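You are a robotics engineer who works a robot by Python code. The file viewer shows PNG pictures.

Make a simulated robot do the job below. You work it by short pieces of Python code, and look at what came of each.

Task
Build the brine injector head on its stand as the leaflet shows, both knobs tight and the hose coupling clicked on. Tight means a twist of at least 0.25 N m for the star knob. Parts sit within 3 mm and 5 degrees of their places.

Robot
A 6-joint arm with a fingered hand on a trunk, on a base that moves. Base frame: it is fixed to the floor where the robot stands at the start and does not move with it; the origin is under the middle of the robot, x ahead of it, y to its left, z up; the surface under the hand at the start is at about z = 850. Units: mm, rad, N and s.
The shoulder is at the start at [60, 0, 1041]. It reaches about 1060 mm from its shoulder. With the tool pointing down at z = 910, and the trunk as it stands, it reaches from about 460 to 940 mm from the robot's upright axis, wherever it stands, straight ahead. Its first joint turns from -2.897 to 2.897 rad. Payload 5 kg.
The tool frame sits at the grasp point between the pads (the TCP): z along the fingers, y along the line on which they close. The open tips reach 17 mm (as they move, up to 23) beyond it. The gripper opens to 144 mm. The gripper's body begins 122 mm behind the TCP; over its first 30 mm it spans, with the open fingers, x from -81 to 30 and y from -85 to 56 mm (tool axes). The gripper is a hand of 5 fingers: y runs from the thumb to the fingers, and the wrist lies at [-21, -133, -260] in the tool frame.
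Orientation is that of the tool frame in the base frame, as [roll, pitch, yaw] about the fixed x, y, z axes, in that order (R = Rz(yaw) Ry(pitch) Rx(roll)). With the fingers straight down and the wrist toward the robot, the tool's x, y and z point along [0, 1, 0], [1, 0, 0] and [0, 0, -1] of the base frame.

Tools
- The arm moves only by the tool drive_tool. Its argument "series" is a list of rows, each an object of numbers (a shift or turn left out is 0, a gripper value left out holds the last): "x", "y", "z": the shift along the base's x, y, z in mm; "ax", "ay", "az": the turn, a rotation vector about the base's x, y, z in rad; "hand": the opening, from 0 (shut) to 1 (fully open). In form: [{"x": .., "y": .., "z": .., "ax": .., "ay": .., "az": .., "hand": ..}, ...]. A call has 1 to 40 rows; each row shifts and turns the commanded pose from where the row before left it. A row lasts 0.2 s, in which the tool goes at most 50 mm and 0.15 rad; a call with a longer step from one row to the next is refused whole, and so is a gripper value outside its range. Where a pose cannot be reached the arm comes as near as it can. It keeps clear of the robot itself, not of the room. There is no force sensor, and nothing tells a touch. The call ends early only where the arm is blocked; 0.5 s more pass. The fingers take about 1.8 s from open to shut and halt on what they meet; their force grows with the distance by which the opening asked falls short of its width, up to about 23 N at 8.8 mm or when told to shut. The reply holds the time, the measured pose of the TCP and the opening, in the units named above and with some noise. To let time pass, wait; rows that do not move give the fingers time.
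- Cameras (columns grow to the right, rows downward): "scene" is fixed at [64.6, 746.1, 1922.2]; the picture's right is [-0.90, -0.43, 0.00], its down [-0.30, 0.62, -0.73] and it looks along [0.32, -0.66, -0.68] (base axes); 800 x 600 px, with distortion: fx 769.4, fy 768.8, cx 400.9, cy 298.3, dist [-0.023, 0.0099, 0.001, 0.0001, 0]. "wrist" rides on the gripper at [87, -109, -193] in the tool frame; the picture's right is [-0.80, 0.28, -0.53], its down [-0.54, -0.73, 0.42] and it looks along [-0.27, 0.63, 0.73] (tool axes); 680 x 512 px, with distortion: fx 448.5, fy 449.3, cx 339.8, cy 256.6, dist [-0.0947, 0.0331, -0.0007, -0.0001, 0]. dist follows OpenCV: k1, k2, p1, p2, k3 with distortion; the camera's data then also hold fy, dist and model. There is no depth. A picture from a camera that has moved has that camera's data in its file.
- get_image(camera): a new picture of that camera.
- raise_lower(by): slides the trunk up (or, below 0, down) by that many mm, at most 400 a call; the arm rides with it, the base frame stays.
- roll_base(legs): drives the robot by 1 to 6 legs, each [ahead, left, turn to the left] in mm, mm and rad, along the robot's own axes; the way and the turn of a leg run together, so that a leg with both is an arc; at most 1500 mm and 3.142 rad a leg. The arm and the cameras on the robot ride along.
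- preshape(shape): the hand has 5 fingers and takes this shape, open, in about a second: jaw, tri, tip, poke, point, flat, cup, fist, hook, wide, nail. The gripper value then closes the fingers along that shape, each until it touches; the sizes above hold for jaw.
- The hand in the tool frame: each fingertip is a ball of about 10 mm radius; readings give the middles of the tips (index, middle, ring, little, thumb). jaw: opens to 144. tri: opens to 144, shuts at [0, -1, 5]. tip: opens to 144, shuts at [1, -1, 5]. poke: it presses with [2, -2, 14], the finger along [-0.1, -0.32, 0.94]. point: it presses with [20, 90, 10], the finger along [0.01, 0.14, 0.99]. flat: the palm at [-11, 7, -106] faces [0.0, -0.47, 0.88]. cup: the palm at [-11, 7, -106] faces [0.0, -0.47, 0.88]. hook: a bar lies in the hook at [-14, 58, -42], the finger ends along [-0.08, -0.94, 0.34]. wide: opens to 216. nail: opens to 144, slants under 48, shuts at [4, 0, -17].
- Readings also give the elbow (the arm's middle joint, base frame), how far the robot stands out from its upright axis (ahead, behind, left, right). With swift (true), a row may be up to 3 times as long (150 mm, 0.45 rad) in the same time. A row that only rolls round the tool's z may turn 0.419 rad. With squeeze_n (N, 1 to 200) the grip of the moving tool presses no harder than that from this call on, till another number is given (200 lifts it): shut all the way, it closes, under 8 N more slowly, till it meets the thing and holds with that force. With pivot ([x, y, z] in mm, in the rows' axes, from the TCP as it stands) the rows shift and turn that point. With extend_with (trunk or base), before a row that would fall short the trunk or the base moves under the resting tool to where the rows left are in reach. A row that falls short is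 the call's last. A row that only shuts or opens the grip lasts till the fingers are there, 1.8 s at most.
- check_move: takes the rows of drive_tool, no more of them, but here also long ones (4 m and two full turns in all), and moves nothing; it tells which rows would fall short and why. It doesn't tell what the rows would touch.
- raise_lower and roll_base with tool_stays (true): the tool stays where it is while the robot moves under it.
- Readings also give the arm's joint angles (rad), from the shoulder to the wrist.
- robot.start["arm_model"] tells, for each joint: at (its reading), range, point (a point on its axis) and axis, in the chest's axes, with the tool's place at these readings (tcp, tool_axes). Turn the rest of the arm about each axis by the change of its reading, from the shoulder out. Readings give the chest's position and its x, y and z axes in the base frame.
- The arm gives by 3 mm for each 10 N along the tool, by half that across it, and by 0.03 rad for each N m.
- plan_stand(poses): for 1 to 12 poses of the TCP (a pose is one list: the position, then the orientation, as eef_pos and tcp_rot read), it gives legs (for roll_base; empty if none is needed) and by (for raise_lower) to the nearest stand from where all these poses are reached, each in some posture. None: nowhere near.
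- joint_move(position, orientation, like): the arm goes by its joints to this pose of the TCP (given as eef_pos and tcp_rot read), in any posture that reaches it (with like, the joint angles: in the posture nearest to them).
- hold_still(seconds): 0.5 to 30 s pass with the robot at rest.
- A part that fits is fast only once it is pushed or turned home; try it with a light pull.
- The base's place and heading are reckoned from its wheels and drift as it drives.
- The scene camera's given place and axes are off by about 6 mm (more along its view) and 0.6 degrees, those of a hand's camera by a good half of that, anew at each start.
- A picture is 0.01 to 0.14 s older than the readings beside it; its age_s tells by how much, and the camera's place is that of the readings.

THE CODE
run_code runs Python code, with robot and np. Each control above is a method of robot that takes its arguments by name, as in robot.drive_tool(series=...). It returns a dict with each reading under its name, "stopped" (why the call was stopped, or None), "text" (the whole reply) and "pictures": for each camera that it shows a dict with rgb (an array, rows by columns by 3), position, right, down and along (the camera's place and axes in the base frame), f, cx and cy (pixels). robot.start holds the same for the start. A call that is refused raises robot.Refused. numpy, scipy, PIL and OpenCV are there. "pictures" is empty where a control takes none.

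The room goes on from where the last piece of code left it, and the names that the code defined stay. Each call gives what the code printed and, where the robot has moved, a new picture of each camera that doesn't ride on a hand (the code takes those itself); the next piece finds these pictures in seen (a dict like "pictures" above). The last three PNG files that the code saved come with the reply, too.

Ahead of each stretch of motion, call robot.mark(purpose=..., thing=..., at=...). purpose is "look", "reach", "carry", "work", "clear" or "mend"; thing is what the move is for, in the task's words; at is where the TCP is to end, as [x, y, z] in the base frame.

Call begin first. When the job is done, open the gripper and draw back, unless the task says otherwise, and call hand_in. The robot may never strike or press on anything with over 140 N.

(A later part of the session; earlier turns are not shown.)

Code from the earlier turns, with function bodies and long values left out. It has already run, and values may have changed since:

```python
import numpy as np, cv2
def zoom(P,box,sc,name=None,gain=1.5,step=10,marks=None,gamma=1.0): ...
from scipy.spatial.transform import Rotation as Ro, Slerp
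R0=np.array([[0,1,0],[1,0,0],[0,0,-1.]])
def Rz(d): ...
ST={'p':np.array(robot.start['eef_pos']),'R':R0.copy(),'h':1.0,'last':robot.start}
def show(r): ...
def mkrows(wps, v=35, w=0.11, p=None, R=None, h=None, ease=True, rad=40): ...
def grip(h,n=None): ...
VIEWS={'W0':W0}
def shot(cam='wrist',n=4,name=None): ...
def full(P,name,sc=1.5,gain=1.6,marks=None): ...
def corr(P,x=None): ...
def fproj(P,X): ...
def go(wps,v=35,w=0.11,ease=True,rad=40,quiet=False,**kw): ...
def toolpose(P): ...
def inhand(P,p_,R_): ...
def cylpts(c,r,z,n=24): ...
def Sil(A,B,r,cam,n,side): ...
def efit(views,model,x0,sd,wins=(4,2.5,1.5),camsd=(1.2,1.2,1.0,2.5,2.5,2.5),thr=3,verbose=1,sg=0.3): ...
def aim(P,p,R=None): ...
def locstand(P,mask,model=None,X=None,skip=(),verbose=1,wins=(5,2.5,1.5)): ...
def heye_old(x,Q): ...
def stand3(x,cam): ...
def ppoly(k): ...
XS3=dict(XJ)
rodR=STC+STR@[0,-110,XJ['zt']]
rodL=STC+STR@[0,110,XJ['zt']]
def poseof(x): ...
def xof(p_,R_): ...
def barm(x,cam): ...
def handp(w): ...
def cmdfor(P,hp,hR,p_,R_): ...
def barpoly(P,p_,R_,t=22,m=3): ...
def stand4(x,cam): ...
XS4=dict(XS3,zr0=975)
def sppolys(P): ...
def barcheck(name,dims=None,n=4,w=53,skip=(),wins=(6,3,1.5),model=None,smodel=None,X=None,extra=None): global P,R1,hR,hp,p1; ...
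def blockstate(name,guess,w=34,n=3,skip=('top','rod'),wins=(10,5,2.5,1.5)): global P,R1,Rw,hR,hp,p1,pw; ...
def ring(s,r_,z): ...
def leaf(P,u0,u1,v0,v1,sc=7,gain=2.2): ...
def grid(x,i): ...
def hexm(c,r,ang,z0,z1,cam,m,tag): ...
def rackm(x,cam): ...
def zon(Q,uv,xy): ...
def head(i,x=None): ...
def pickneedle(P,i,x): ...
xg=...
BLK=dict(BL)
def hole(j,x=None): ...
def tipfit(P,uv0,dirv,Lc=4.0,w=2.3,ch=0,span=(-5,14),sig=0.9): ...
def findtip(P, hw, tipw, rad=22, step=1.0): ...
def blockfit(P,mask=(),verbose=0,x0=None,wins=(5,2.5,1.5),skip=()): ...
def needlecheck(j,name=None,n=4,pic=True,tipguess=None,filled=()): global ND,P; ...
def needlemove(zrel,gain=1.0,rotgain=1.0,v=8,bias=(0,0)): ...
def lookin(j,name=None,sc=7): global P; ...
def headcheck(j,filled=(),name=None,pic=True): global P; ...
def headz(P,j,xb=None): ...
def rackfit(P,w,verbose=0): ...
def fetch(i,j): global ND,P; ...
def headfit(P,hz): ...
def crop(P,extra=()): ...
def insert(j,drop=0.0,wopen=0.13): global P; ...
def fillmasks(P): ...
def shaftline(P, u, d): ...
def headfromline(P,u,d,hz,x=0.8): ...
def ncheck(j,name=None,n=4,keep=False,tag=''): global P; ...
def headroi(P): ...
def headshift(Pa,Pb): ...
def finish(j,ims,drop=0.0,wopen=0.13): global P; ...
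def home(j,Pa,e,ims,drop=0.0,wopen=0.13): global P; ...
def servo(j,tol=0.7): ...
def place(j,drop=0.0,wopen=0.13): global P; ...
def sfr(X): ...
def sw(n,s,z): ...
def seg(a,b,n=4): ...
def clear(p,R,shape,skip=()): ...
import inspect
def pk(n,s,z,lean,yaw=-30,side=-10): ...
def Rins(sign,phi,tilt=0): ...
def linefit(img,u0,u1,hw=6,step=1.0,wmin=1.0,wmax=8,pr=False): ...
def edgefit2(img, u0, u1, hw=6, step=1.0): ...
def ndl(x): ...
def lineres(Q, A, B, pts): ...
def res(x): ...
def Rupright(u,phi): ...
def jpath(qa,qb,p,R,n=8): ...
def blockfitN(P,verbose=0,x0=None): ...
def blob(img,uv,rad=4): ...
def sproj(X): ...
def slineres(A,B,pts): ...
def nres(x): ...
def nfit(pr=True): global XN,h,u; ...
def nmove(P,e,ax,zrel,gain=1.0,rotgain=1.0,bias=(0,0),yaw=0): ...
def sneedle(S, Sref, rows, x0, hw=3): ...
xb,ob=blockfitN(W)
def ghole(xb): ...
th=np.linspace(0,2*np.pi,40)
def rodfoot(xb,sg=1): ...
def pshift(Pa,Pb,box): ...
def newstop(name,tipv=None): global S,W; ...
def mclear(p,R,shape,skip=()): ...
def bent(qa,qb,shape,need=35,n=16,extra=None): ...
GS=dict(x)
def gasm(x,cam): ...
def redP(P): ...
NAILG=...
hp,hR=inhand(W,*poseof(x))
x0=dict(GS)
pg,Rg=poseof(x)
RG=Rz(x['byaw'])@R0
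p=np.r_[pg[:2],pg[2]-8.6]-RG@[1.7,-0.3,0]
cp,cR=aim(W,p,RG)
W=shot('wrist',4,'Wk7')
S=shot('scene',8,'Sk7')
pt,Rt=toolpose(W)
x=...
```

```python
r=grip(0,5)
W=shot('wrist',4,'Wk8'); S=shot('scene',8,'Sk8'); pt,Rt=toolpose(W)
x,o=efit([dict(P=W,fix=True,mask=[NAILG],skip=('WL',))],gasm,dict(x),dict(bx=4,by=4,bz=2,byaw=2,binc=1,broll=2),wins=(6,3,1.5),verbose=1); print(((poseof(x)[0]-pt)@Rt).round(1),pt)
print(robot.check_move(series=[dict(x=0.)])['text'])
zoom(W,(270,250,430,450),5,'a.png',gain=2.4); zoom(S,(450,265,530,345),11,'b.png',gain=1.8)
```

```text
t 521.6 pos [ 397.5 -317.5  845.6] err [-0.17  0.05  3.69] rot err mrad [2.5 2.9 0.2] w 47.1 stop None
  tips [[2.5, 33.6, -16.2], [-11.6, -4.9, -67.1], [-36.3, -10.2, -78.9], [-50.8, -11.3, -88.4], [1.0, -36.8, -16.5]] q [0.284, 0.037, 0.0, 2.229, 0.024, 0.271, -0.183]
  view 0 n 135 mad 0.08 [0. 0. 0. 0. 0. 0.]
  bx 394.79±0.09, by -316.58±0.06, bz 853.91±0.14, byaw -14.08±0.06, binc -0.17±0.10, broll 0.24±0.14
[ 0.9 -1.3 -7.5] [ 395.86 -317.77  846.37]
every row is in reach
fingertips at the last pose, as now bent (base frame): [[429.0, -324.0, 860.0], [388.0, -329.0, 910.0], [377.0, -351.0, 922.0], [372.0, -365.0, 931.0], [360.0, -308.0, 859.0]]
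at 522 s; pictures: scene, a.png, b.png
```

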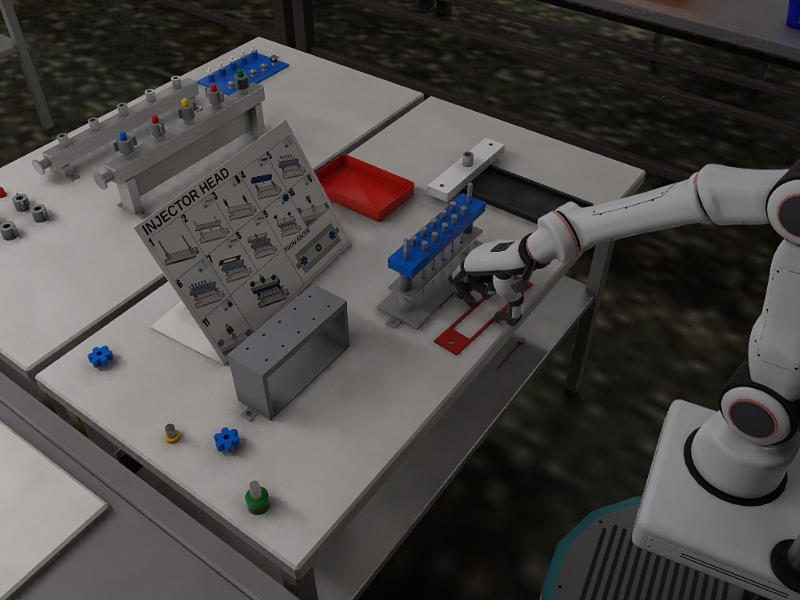

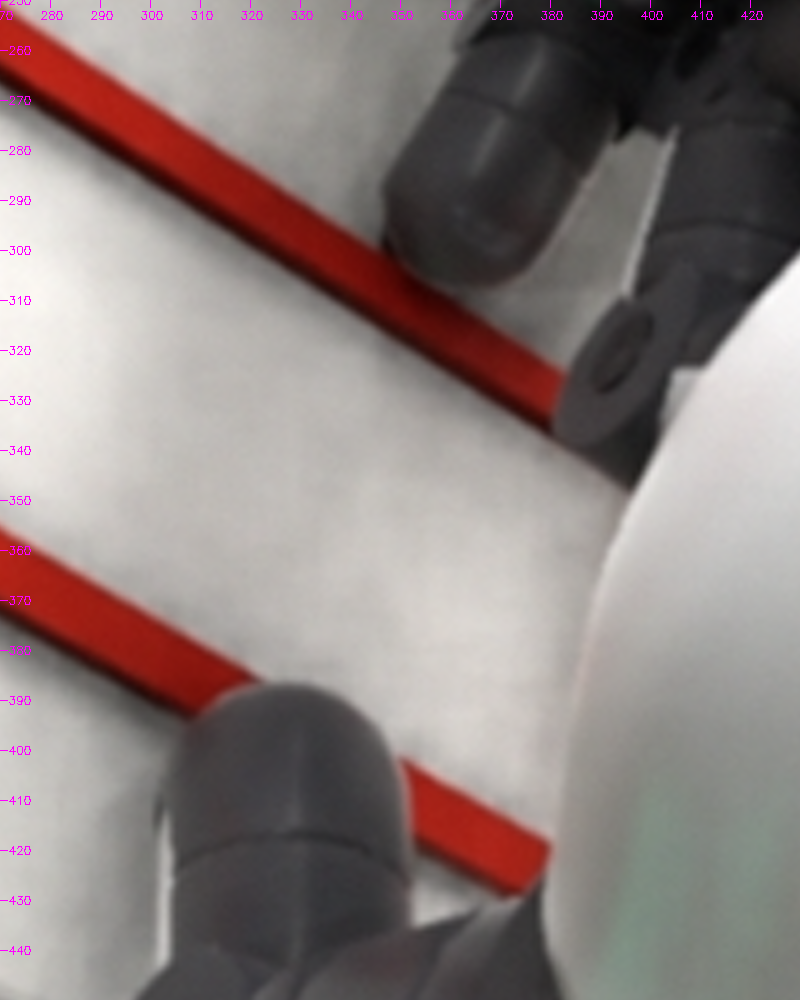

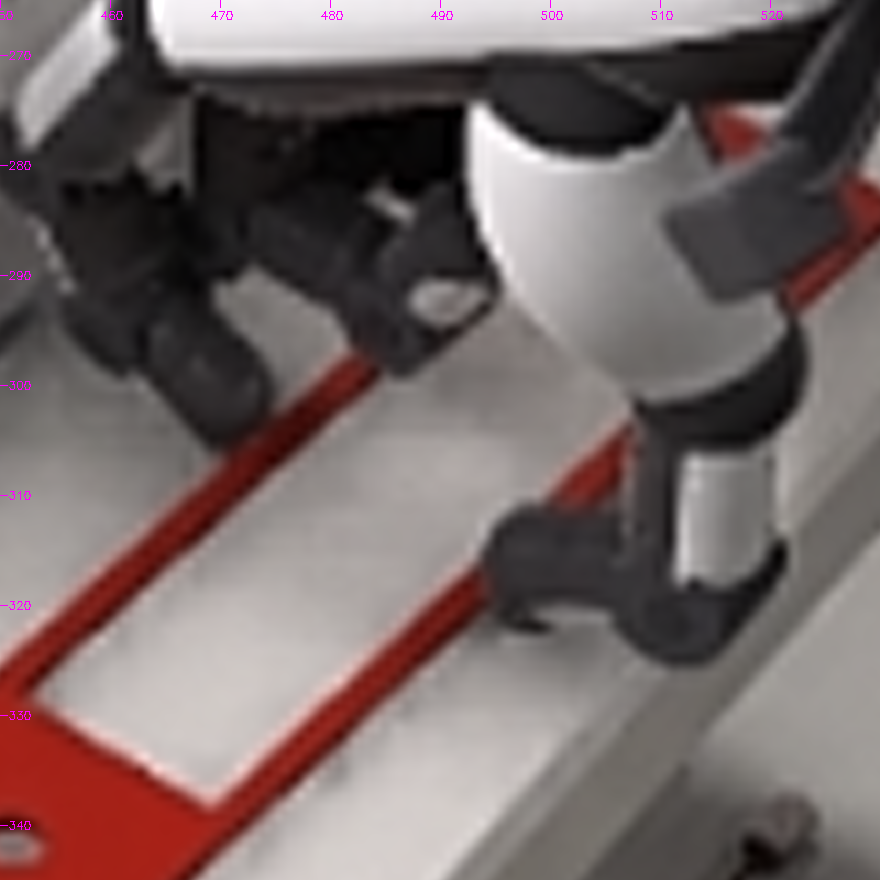

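```python
r=robot.drive_tool(series=[dict(hand=0.)]*3,squeeze_n=10); show(r)
W=shot('wrist',4,'Wk9'); S=shot('scene',8,'Sk9'); pt,Rt=toolpose(W)
x,o=efit([dict(P=W,fix=True,mask=[NAILG],skip=('WL',))],gasm,dict(x),dict(bx=4,by=4,bz=2,byaw=2,binc=1,broll=2),wins=(6,3,1.5),verbose=1); print(((poseof(x)[0]-pt)@Rt).round(1),pt)
zoom(W,(270,250,430,450),5,'a.png',gain=2.4); zoom(S,(450,265,530,345),11,'b.png',gain=1.8)
```

```text
t 522.7 pos [ 396.1 -319.   844.1] err [-1.57 -1.45  2.19] rot err mrad [-0.  -2.8  0.2] w 48.1 stop None
  tips [[2.5, 33.6, -16.2], [-12.1, -2.8, -81.0], [-34.9, -9.0, -90.6], [-52.3, -8.2, -98.2], [2.0, -36.6, -16.9]] q [0.284, 0.033, 0.0, 2.238, 0.031, 0.255, -0.183]
  view 0 n 132 mad 0.09 [0. 0. 0. 0. 0. 0.]
  bx 395.51±0.10, by -317.01±0.07, bz 853.86±0.15, byaw -13.99±0.06, binc -0.26±0.11, broll 0.64±0.14
[ 1.3 -0.7 -8.9] [ 395.94 -318.47  844.98]
at 523 s; pictures: scene, a.png, b.png
```

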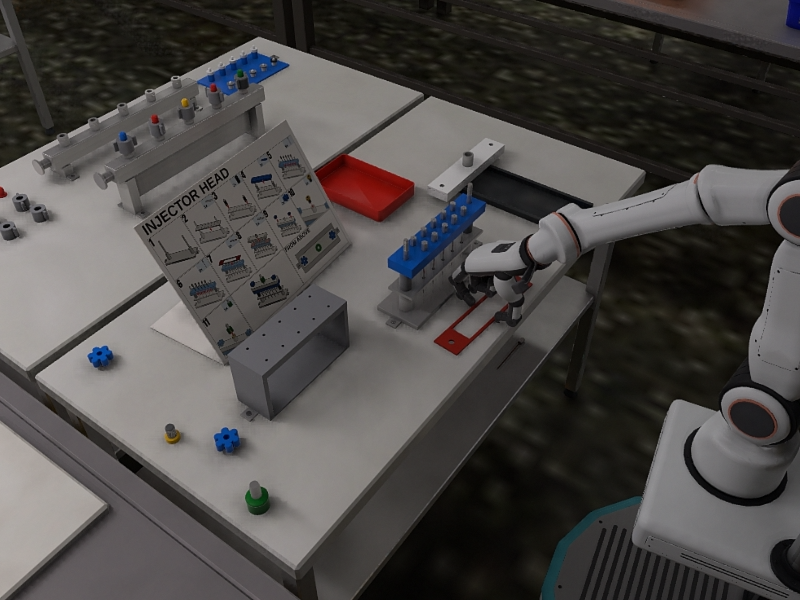

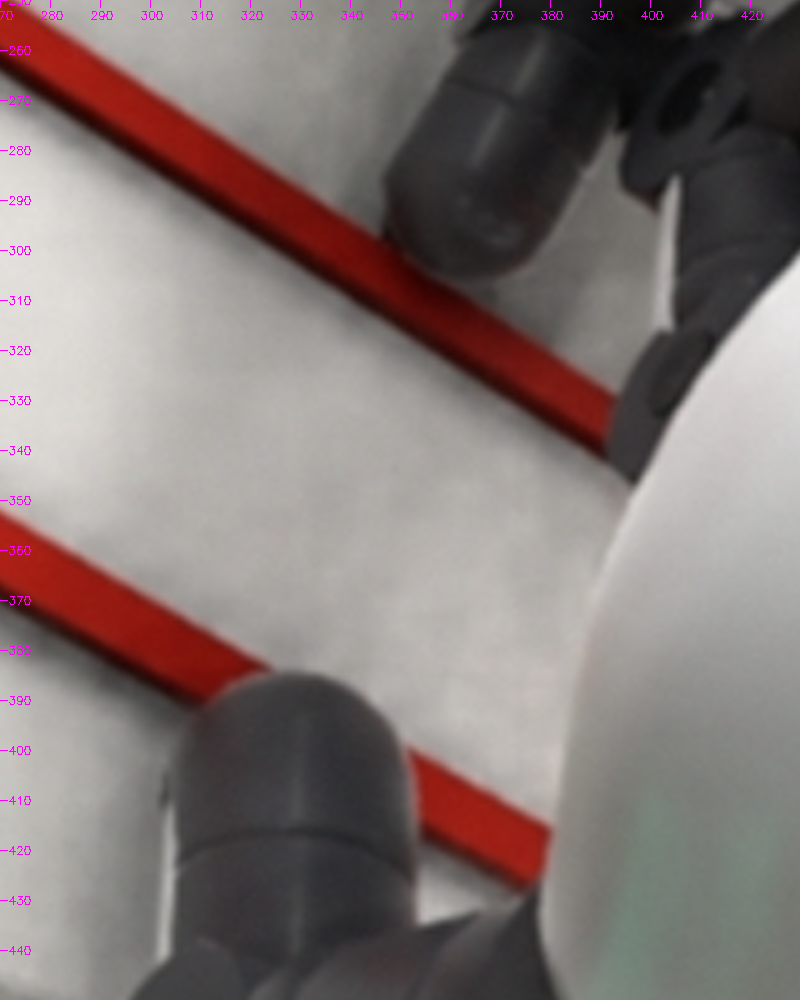

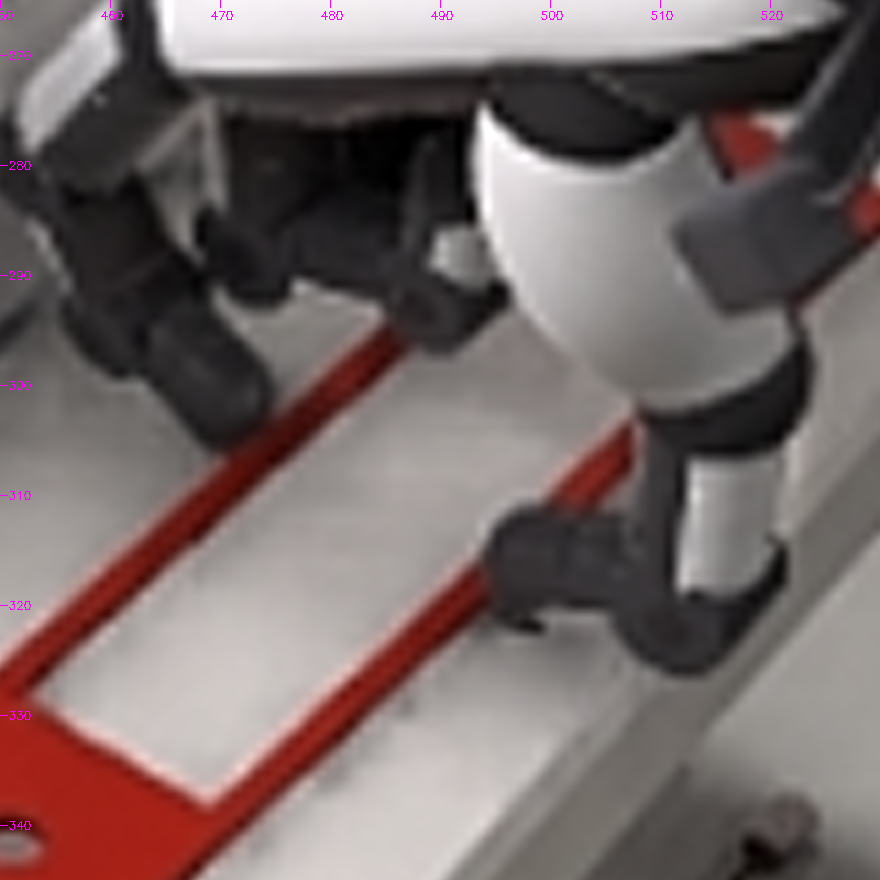

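```python
robot.mark(purpose='carry',thing='red gasket',at=[518.3,-359.6,987.])
hp,hR=inhand(W,*poseof(x))
r=go([(ST['p']+[0,0,6],None)],v=1.0,ease=False)
W=shot('wrist',4,'Wk10'); S=shot('scene',8,'Sk10'); pt,Rt=toolpose(W)
x,o=efit([dict(P=W,fix=True,mask=[NAILG],skip=('WL',))],gasm,dict(x,bz=x['bz']+2),dict(bx=4,by=4,bz=3,byaw=2,binc=2,broll=3),wins=(8,4,1.5),verbose=1); print(((poseof(x)[0]-pt)@Rt).round(1),pt)
zoom(W,(270,250,430,450),5,'a.png',gain=2.4); zoom(S,(420,255,550,365),7,'b.png',gain=1.8)
```

```text
t 524.1 pos [ 397.  -317.9  849.7] err [-0.67 -0.35  1.79] rot err mrad [ 2.7 -0.4 -0.8] w 47.5 stop None
  tips [[2.5, 33.6, -16.2], [-11.8, -4.7, -82.7], [-36.3, -5.3, -93.2], [-52.1, -8.5, -99.4], [2.0, -36.6, -16.9]] q [0.284, 0.026, 0.0, 2.231, 0.017, 0.274, -0.178]
  view 0 n 131 mad 0.11 [0. 0. 0. 0. 0. 0.]
  bx 395.29±0.12, by -314.94±0.07, bz 857.80±0.16, byaw -14.56±0.06, binc -1.49±0.12, broll 1.42±0.15
[ 1.4 -0.4 -8.4] [ 395.32 -316.42  849.36]
at 524 s; pictures: scene, a.png, b.png
```

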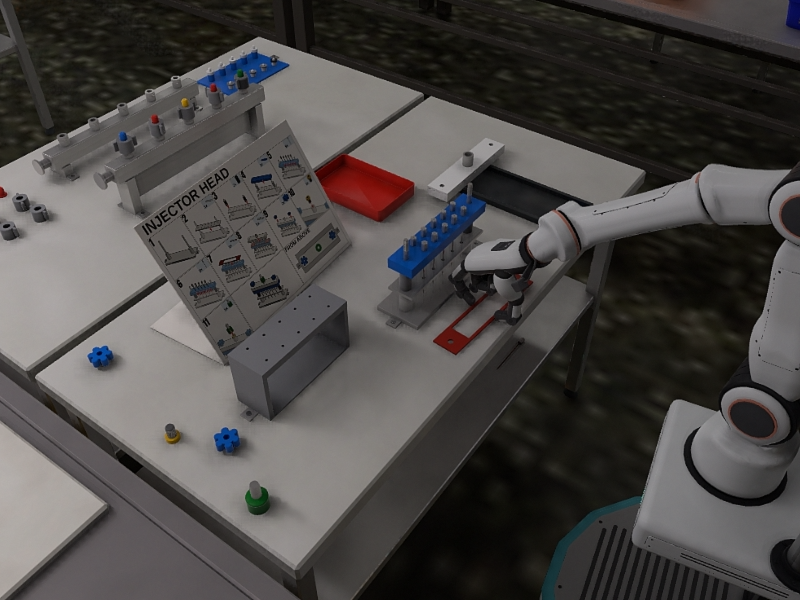

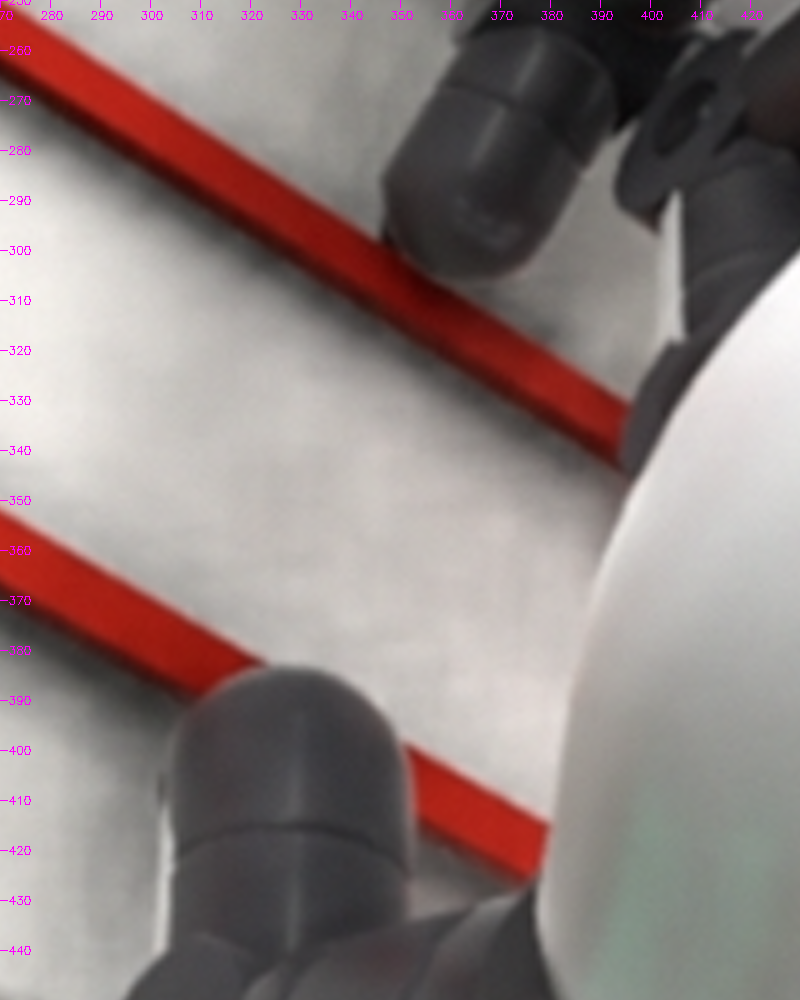

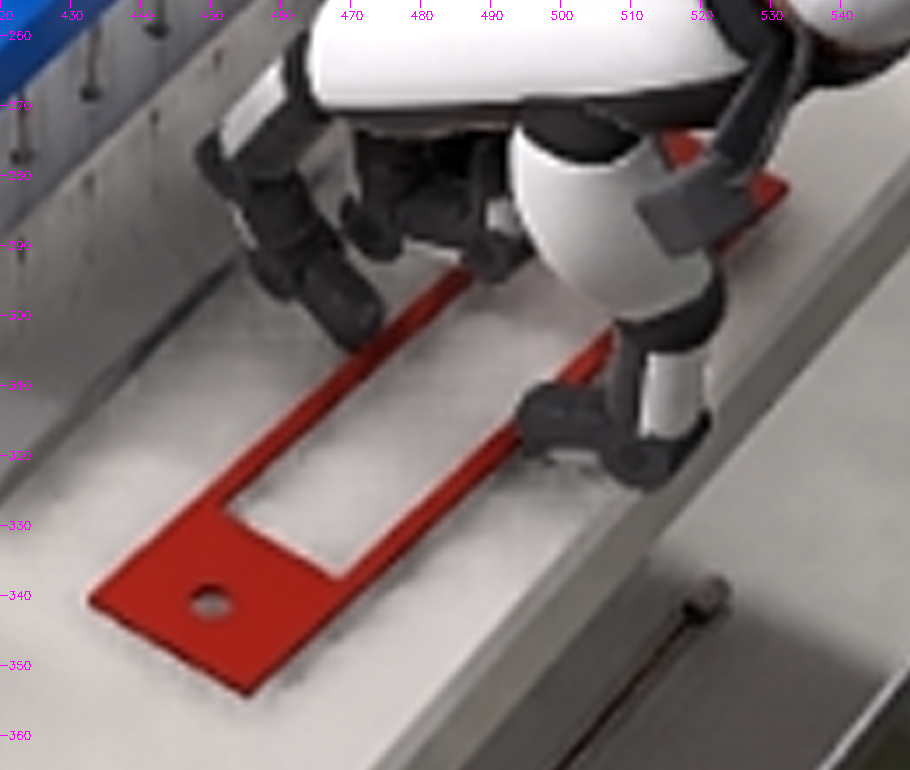

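```python
def gcheck(name,n=4,pic=True,mask=(),sd=dict(bx=3,by=3,bz=3,byaw=2,binc=3,broll=3),wins=(8,4,1.5)):
    global W,hp,hR,xg
    W=shot('wrist',n,name); pt,Rt=toolpose(W); x0=dict(GS); x0.update(xof(pt+Rt@hp,Rt@hR))
    xg,o=efit([dict(P=W,fix=True,mask=[NAILG]+list(mask),skip=('WL',))],gasm,x0,sd,wins=wins,verbose=0); hp,hR=inhand(W,*poseof(xg))
    print('in hand',hp.round(1),Ro.from_matrix(R0@hR).as_euler('ZXY',degrees=True).round(2),'world',{k:round(float(xg[k]),1) for k in('bx','by','bz','byaw','binc','broll')},'n',o[0]['ok'].sum())
    if pic: full(W,'a.png',1.5,1.7,marks=o[0]['u'][o[0]['ok']])
    return o[0]
hp,hR=inhand(W,*poseof(x))
r=go([(ST['p']+[0,0,30],None)],v=6)
o=gcheck('Wk11'); S=shot('scene',6,'Sk11'); zoom(S,(420,235,550,355),7,'b.png',gain=1.8)
```

```text
t 525.9 pos [ 396.1 -318.1  880.6] err [-1.57 -0.55  2.69] rot err mrad [ 0.7  0.1 -0.8] w 47.5 stop None
  tips [[2.5, 33.6, -16.2], [-11.8, -4.7, -82.7], [-36.3, -5.3, -93.2], [-52.1, -8.5, -99.4], [2.0, -36.6, -16.9]] q [0.284, -0.023, 0.0, 2.201, -0.028, 0.368, -0.182]
in hand [ 1.7 -0.2 -8.1] [-0.73 -2.64  1.33] world {'bx': 396.2, 'by': -315.9, 'bz': 887.7, 'byaw': -14.7, 'binc': -2.6, 'broll': 1.2} n 137
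at 526 s; pictures: scene, a.png, b.png
```

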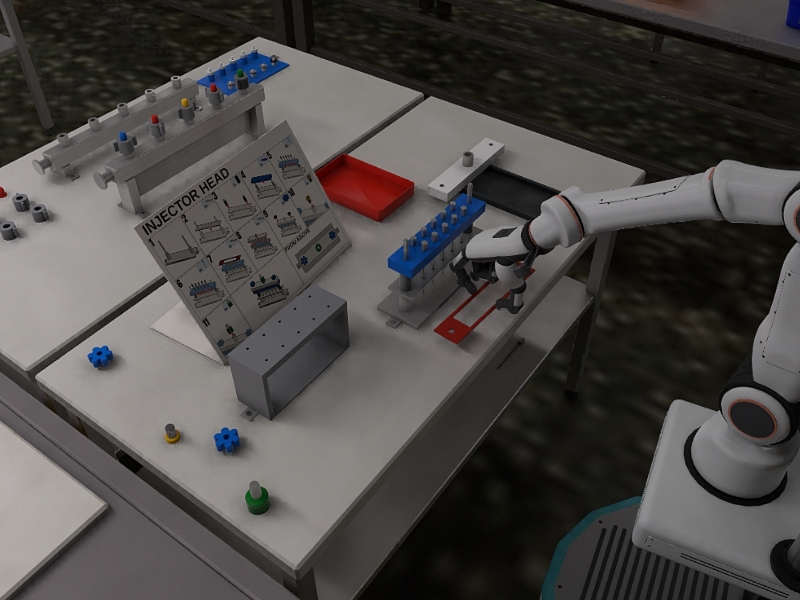

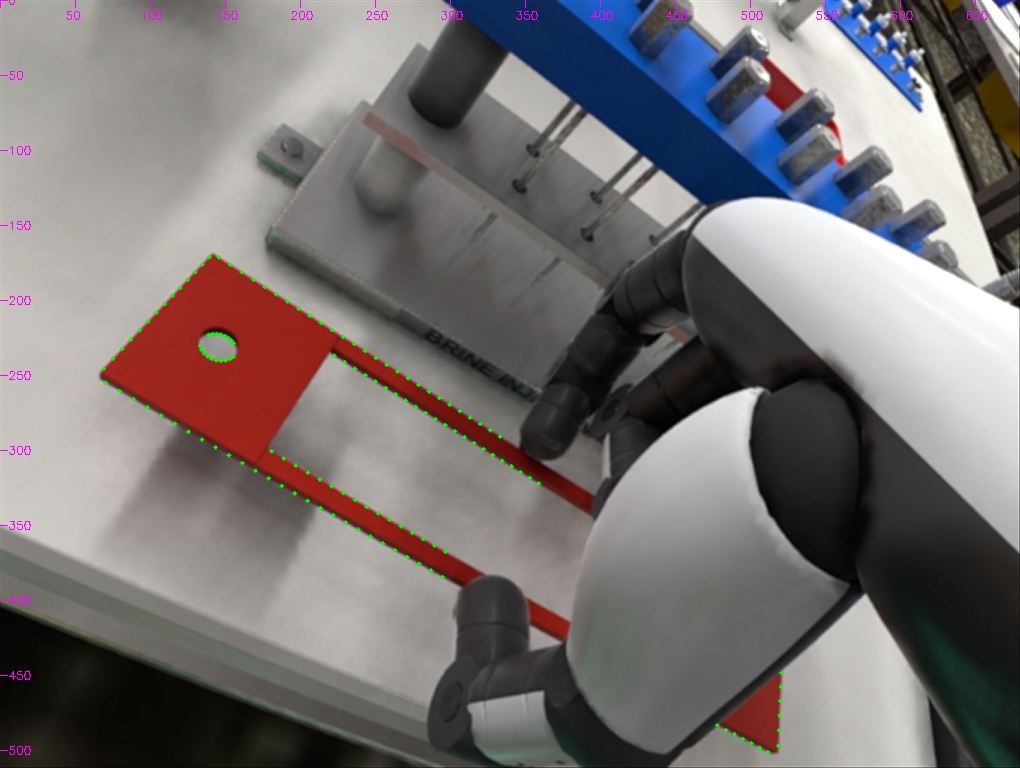

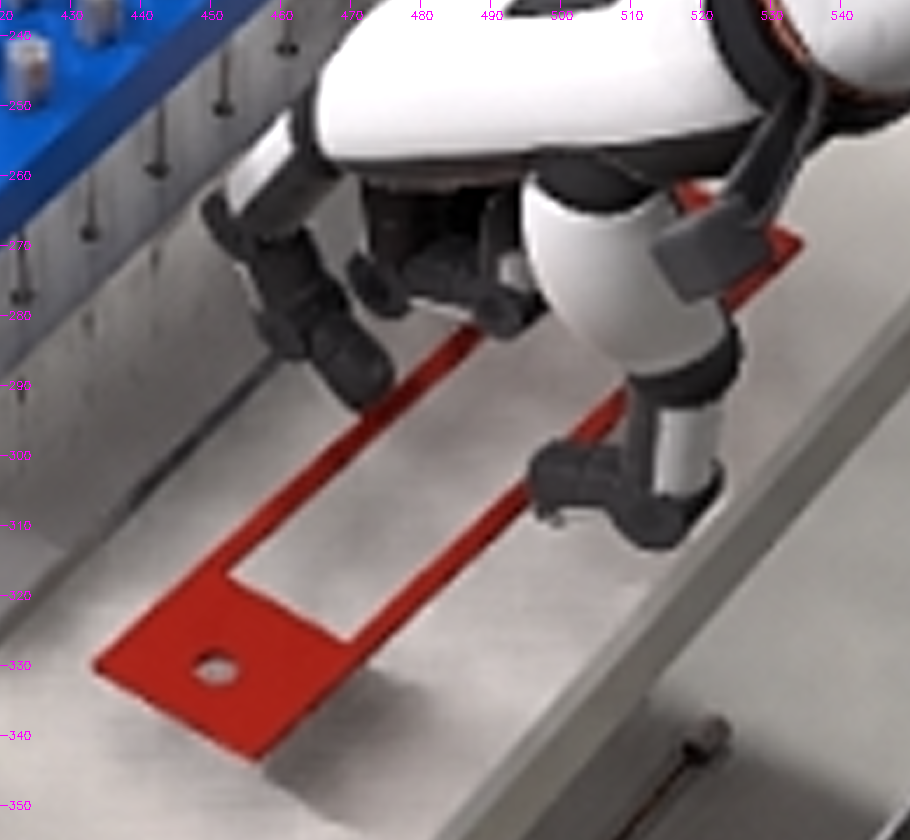

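```python
Rs_=Rz(-9.8)
cp,cR=cmdfor(W,hp,hR,[518.8,-359,1052],Rs_)
pmid=np.r_[ST['p'][:2]+[8,-2],cp[2]+12]
wps=[(pmid,cR),(cp+[0,0,8],cR),(cp,cR)]
rows,_,_,_=mkrows(wps,v=20,w=0.05,rad=45); t_=robot.check_move(series=rows)['text']; print(len(rows),t_[:80]); assert t_.startswith('every')
p=ST['p'].copy()
for r_ in rows:
    p=p+[r_['x'],r_['y'],r_['z']]; print(sfr(p).round(),end=' ')
r=go(wps,v=20,w=0.05,rad=45)
o=gcheck('Wk12'); S=shot('scene',8,'Sk12'); zoom(S,(370,150,510,290),7,'b.png',gain=1.5)
```

```text
17 every row is in reach
fingertips at the last pose, as now bent (base frame): [[5
[-126.   20.  886.] [-125.   20.  905.] [-125.   20.  924.] [-124.   20.  944.] [-123.   20.  963.] [-122.   20.  983.] [-121.   20. 1002.] [-119.   19. 1020.] [-114.   18. 1035.] [-105.   17. 1045.] [ -92.   15. 1051.] [ -74.   12. 1053.] [ -55.    8. 1052.] [ -36.    5. 1051.] [ -17.    2. 1051.] [   1.   -1. 1049.] [   2.   -1. 1042.] t 530.0 pos [ 519.3 -360.8 1044.7] err [-1.37 -0.49  2.59] rot err mrad [ 2.8 -0.6 -4.6] w 47.8 stop None
  tips [[2.5, 33.6, -16.2], [-11.7, -3.5, -83.0], [-36.3, -5.3, -93.2], [-52.1, -8.5, -99.4], [0.5, -37.2, -16.8]] q [0.344, 0.199, 0.0, 1.529, -0.024, 0.895, -0.497]
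in hand [ 0.9 -1.1 -8.5] [ 0.12 -6.77  0.65] world {'bx': 518.1, 'by': -358.9, 'bz': 1052.7, 'byaw': -9.3, 'binc': -4.0, 'broll': -0.7} n 138
at 530 s; pictures: scene, a.png, b.png
```

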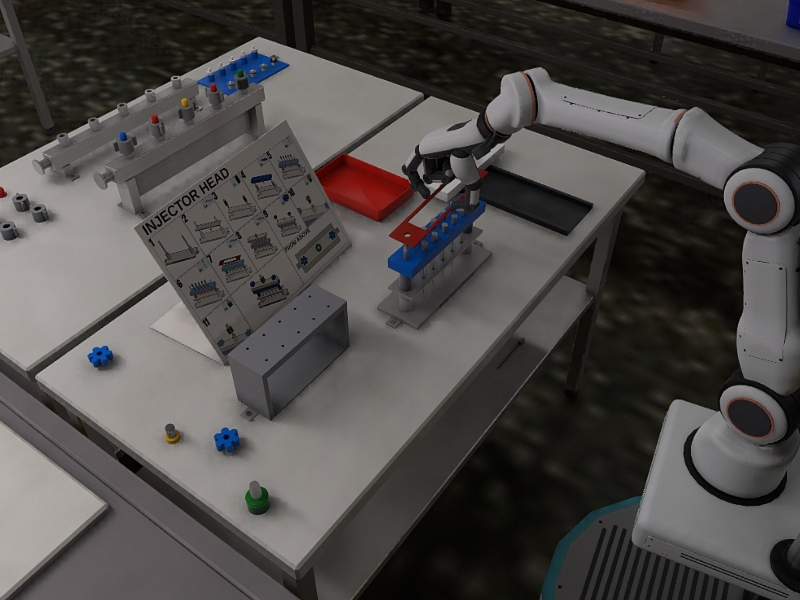

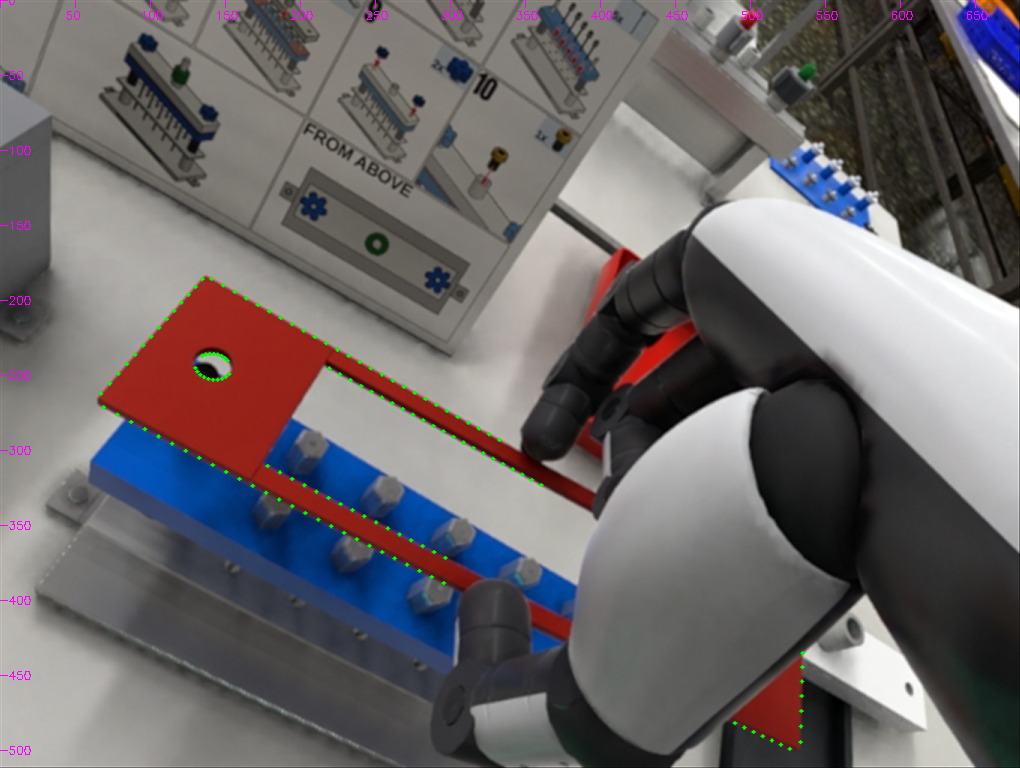

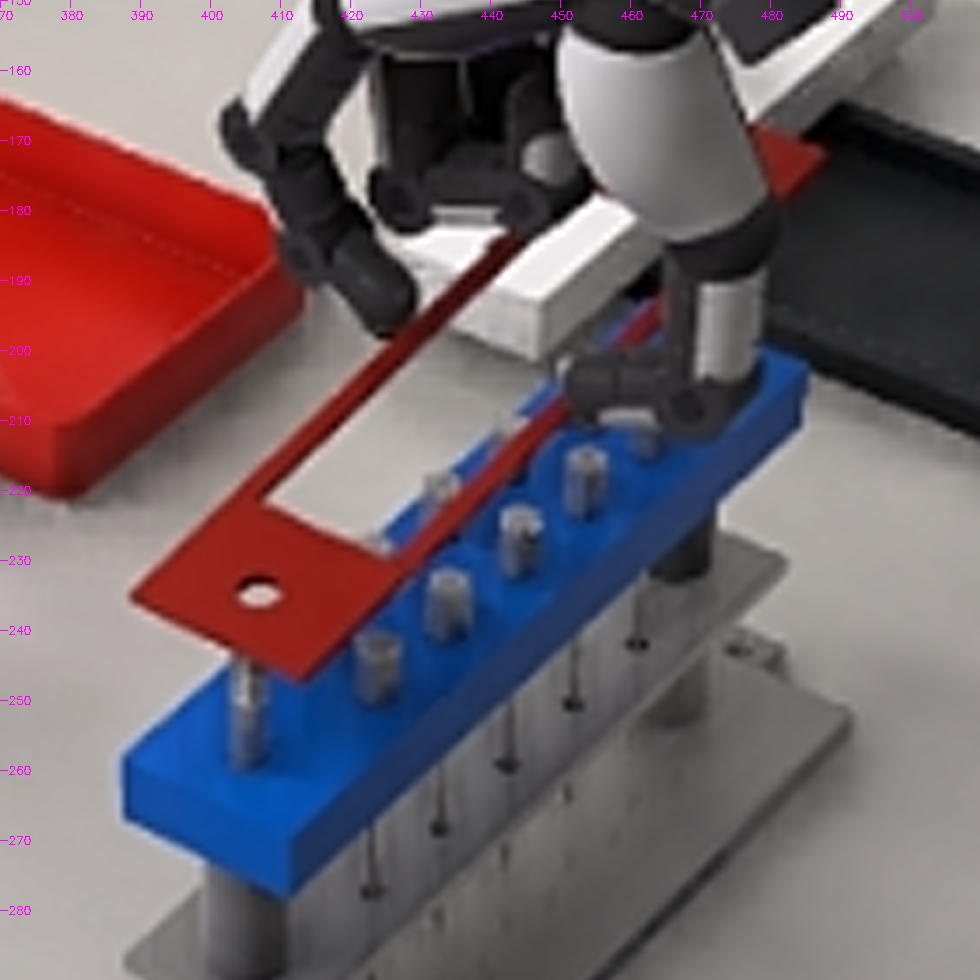

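```python
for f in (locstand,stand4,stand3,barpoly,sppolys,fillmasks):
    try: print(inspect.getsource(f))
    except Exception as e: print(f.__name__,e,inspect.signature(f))
print({k:round(float(v),2) for k,v in XS4.items()}); print({k:round(float(v),2) for k,v in XS3.items()})
o=gcheck('Wk12',pic=False)
zoom(W,(115,215,175,275),14,'a.png',gain=1.8,step=5)
```

```text
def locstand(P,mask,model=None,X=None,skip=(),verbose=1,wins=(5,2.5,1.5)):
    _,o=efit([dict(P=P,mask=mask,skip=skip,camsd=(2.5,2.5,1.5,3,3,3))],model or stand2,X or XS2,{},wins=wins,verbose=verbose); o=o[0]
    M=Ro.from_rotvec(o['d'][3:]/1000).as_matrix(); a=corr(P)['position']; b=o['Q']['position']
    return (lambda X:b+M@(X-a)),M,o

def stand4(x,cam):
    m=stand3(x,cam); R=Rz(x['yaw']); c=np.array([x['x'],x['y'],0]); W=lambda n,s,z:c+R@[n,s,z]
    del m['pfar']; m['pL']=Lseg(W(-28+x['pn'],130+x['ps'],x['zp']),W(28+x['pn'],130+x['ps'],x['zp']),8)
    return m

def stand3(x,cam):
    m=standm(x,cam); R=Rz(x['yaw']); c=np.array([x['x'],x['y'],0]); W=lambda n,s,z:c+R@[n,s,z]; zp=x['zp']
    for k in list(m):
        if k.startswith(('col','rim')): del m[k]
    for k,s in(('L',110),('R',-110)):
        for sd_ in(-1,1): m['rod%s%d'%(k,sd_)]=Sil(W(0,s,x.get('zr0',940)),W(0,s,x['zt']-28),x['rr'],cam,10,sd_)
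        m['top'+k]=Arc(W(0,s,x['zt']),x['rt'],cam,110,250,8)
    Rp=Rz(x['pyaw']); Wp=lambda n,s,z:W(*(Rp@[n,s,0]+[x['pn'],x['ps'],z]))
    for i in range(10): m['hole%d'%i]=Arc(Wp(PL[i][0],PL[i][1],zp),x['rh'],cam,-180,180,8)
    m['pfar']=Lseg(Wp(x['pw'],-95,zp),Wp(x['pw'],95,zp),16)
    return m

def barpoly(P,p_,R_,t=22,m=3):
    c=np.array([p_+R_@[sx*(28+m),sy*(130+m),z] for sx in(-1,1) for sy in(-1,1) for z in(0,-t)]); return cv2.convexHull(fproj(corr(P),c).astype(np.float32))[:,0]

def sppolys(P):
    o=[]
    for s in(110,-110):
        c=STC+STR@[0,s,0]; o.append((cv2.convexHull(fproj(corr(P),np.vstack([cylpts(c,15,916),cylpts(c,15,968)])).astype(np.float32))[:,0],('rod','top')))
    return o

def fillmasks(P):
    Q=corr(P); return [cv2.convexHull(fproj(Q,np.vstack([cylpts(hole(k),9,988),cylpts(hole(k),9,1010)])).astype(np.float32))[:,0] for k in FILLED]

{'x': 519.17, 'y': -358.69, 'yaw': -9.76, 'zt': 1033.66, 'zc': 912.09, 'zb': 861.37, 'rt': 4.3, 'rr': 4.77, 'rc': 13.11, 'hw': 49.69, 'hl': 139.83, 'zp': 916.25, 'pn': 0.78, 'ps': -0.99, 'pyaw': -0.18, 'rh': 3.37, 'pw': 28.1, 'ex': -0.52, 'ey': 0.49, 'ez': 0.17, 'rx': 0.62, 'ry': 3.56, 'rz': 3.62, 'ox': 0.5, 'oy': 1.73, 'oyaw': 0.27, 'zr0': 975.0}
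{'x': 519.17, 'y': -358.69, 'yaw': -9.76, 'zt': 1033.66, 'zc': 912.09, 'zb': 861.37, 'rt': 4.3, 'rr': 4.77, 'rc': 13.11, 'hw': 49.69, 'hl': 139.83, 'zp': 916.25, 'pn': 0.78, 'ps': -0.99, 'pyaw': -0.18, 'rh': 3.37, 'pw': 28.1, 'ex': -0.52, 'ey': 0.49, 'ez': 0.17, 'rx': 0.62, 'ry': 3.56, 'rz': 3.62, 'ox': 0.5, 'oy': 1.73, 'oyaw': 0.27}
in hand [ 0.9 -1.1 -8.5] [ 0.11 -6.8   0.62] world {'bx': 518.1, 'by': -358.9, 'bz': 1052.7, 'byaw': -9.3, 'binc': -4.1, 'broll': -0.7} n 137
at 530 s; pictures: a.png
```

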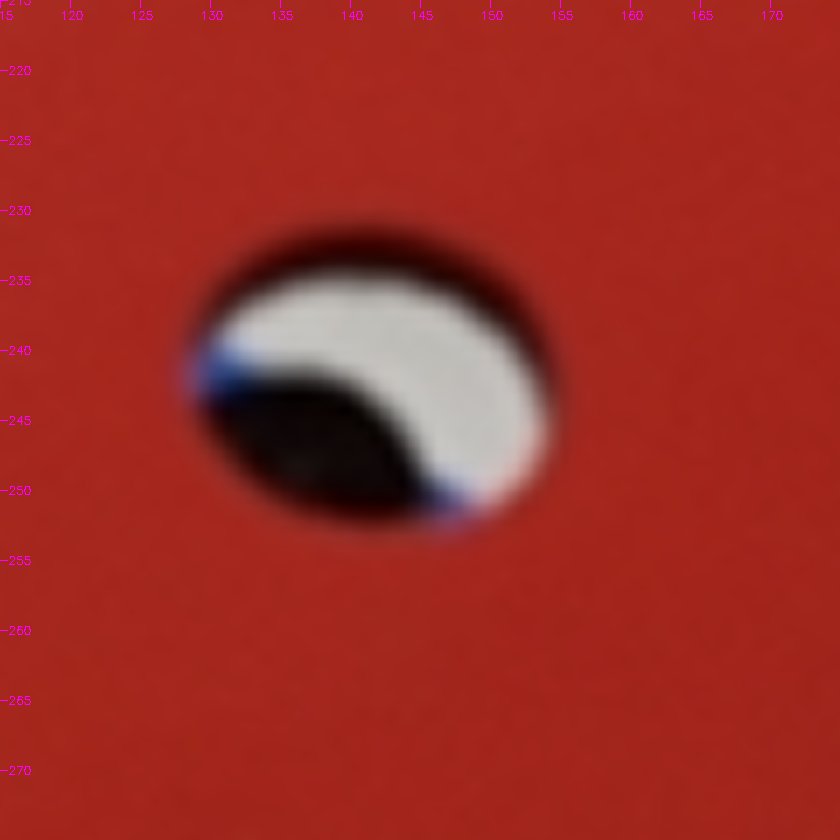

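```python
def stand5(x,cam):
    m=stand4(x,cam); R=Rz(x['yaw']); c=np.array([x['x'],x['y'],0]); Wd=lambda n,s,z:c+R@[n,s,z]
    for k in list(m):
        if k.startswith(('hole','rod','pL')): del m[k]
    for k,s in(('L',110),('R',-110)):
        for sd_ in(-1,1): m['rod%s%d'%(k,sd_)]=Sil(Wd(0,s,x.get('zr1',994)),Wd(0,s,x['zt']-3),x['rth'],cam,10,sd_)
    b=dict(BLK); pb_=Wd(x['kn'],x['ks'],x['kz']); b.update(bx=pb_[0],by=pb_[1],bz=pb_[2],byaw=x['yaw']+x['kyaw'],rs=0)
    for k,v in barm(b,cam).items():
        if not k.startswith('big'): m['k'+k]=v
    return m
X5=dict(XS4,kn=-0.7,ks=-1.0,kz=988.3,kyaw=-0.14,rth=4.8)
print(list(stand5(X5,corr(W)['position'])))
def headmasks(P,r=8): 
    Q=corr(P); return [cv2.convexHull(fproj(Q,np.vstack([cylpts(hole(k),r,988),cylpts(hole(k),r,1009)])).astype(np.float32))[:,0] for k in range(10)]
def blockpoly(P): return (barpoly(P,*poseof(BLK),22,m=2),('k','rod','top'))
def gaspolys(P,p_,R_,m=2.0):
    Q=corr(P); o=[]
    for (n0,n1,s0,s1) in[(-28,28,81,130),(-28,28,-130,-81),(-28,-22,-81,81),(22,28,-81,81)]:
        c=np.array([p_+R_@[n,s,z] for n in(n0-m,n1+m) for s in(s0-m,s1+m) for z in(0,-3)]); o.append(cv2.convexHull(fproj(Q,c).astype(np.float32))[:,0])
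    return o
Pn=VIEWS['w_now']
V=[dict(P=Pn,mask=[handp(3),blockpoly(Pn)]+headmasks(Pn),camsd=(2.5,2.5,1.5,3,3,3)),dict(P=W,mask=[NAILG,blockpoly(W)]+headmasks(W)+gaspolys(W,*poseof(xg)),camsd=(2.5,2.5,1.5,3,3,3))]
x5,o=efit(V,stand5,dict(X5),dict(kn=1,ks=1,kz=1,kyaw=.3,rth=.3),wins=(5,2.5,1.5),verbose=1)
full(Pn,'a.png',1.8,1.5,marks=o[0]['u'][o[0]['ok']]); full(W,'b.png',1.8,1.7,marks=o[1]['u'][o[1]['ok']])
```

```text
['topL', 'topR', 'bfar', 'bnear', 'bR', 'bL', 'rodL-1', 'rodL1', 'rodR-1', 'rodR1', 'kEfar', 'kEnear', 'kEL', 'kER', 'kEbot', 'kEvL']
  view 0 n 173 mad 0.19 [-2.9 -2.8 -0.5  6.  -6.6  3.4]
  view 1 n 79 mad 0.11 [-3.4 -2.1 -2.2 -5.1 -9.2  1.6]
  kn -0.12±0.13, ks -1.94±0.09, kz 986.37±0.38, kyaw -0.08±0.05, rth 4.02±0.05
at 530 s; pictures: a.png, b.png
```

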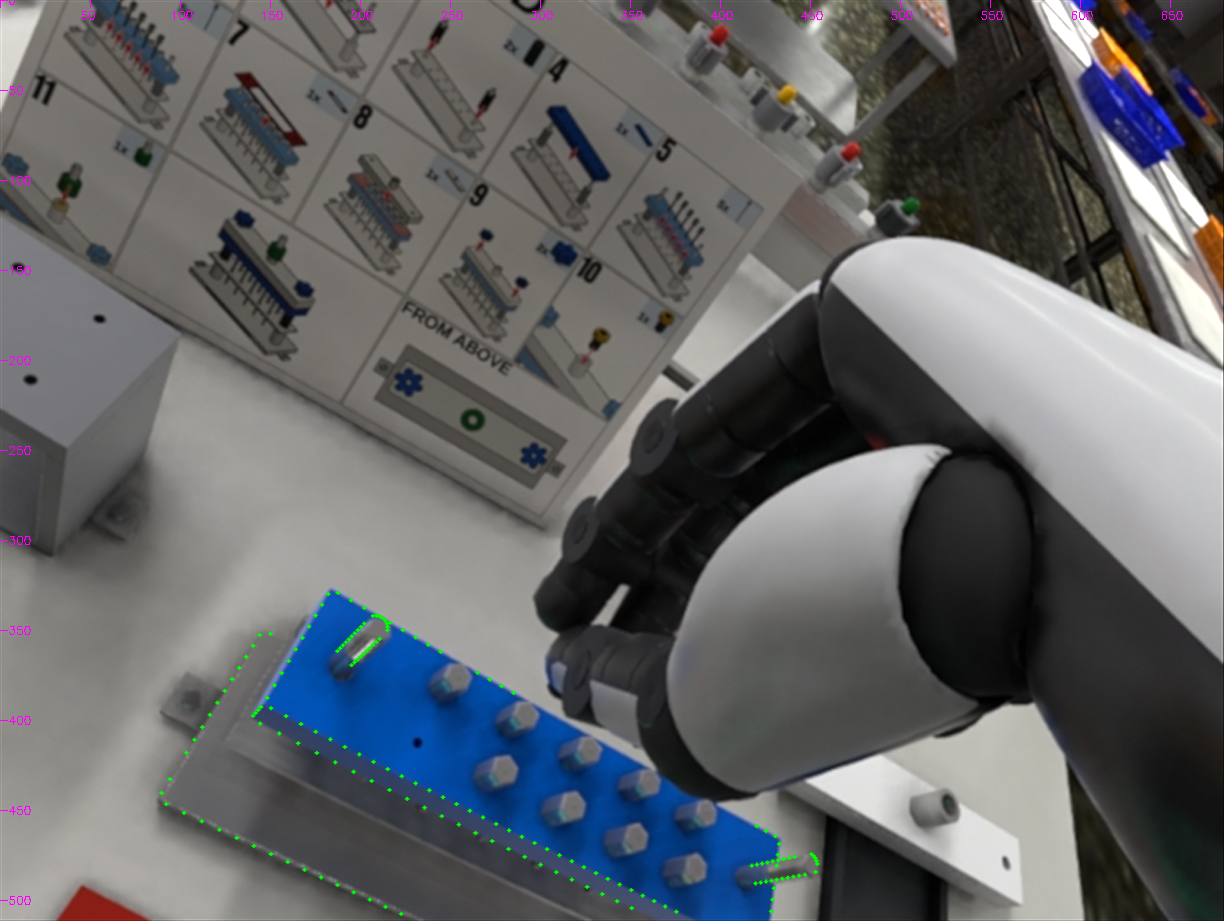

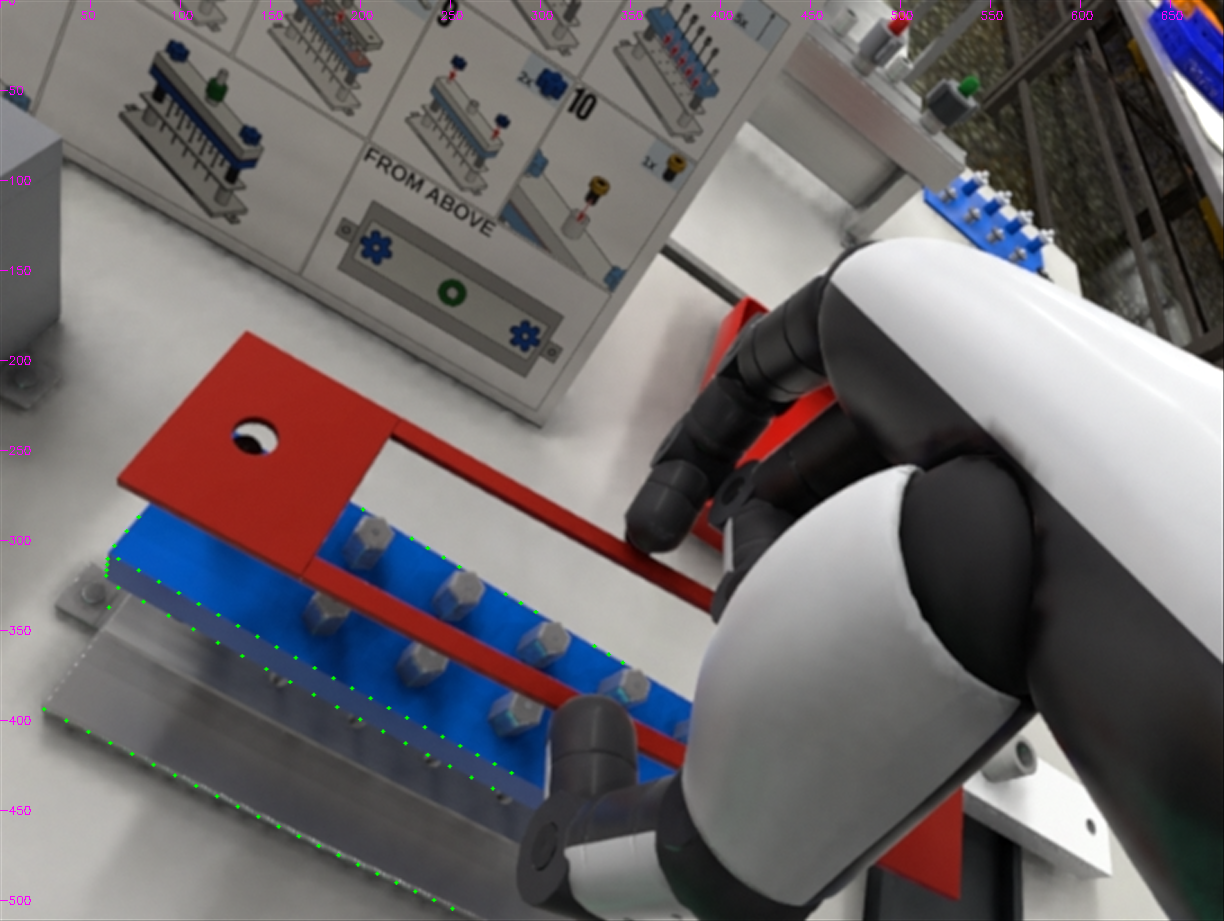

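```python
def grel(name,pic=True):
    global xb
    o=gcheck(name,pic=False); pg,Rg=poseof(xg)
    Q=corr(W); masks=[NAILG]+headmasks(W)+gaspolys(W,pg,Rg)+[cv2.convexHull(fproj(Q,np.vstack([cylpts(c,8,988),cylpts(c,8,1036)])).astype(np.float32))[:,0] for c in(rodL,rodR)]
    xb,ob=efit([dict(P=W,fix=True,mask=masks,skip=('big','sm'))],barm,dict(BLK),dict(bx=4,by=4,bz=1.5,byaw=.4,binc=.2,broll=.2),wins=(7,3,1.5),verbose=0); ob=ob[0]
    pb_,Rb_=poseof(xb); out=[]
    for k,s_ in(('L',110),('R',-110)):
        hh=(pg+Rg@[0,s_,-2.9]-pb_)@Rb_-[0,s_,0]; out.append(hh); print(' hole',k,'(n,s,z over block)',hh.round(2))
    print(' rel',Ro.from_matrix(Rb_.T@Rg).as_euler('ZXY',degrees=True).round(2),'block',{k:round(float(xb[k]),2) for k in('bx','by','bz','byaw')},ob['ok'].sum())
    if pic:
        c=fproj(Q,pg+Rg@[0,110,0])[0].round().astype(int); top=fproj(Q,pb_+np.c_[4*np.cos(th),110+4*np.sin(th),45.4+0*th]@Rb_.T)
        zoom(W,(c[0]-30,c[1]-30,c[0]+30,c[1]+30),14,'b.png',gain=2.2,step=5,marks=top); full(W,'a.png',1.5,1.7,marks=np.vstack([o['u'][o['ok']],ob['u'][ob['ok']]]))
    return np.array(out)
H2=grel('Wk12')
```

```text
in hand [ 0.9 -1.1 -8.5] [ 0.11 -6.81  0.61] world {'bx': 518.1, 'by': -358.9, 'bz': 1052.6, 'byaw': -9.3, 'binc': -4.1, 'broll': -0.7} n 138
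 hole L (n,s,z over block) [-2.99 -2.44 55.33]
 hole R (n,s,z over block) [-0.05 -1.85 71.12]
 rel [ 0.77 -4.12 -0.78] block {'bx': 519.91, 'by': -357.17, 'bz': 986.53, 'byaw': -10.06} 57
at 530 s; pictures: b.png, a.png
```

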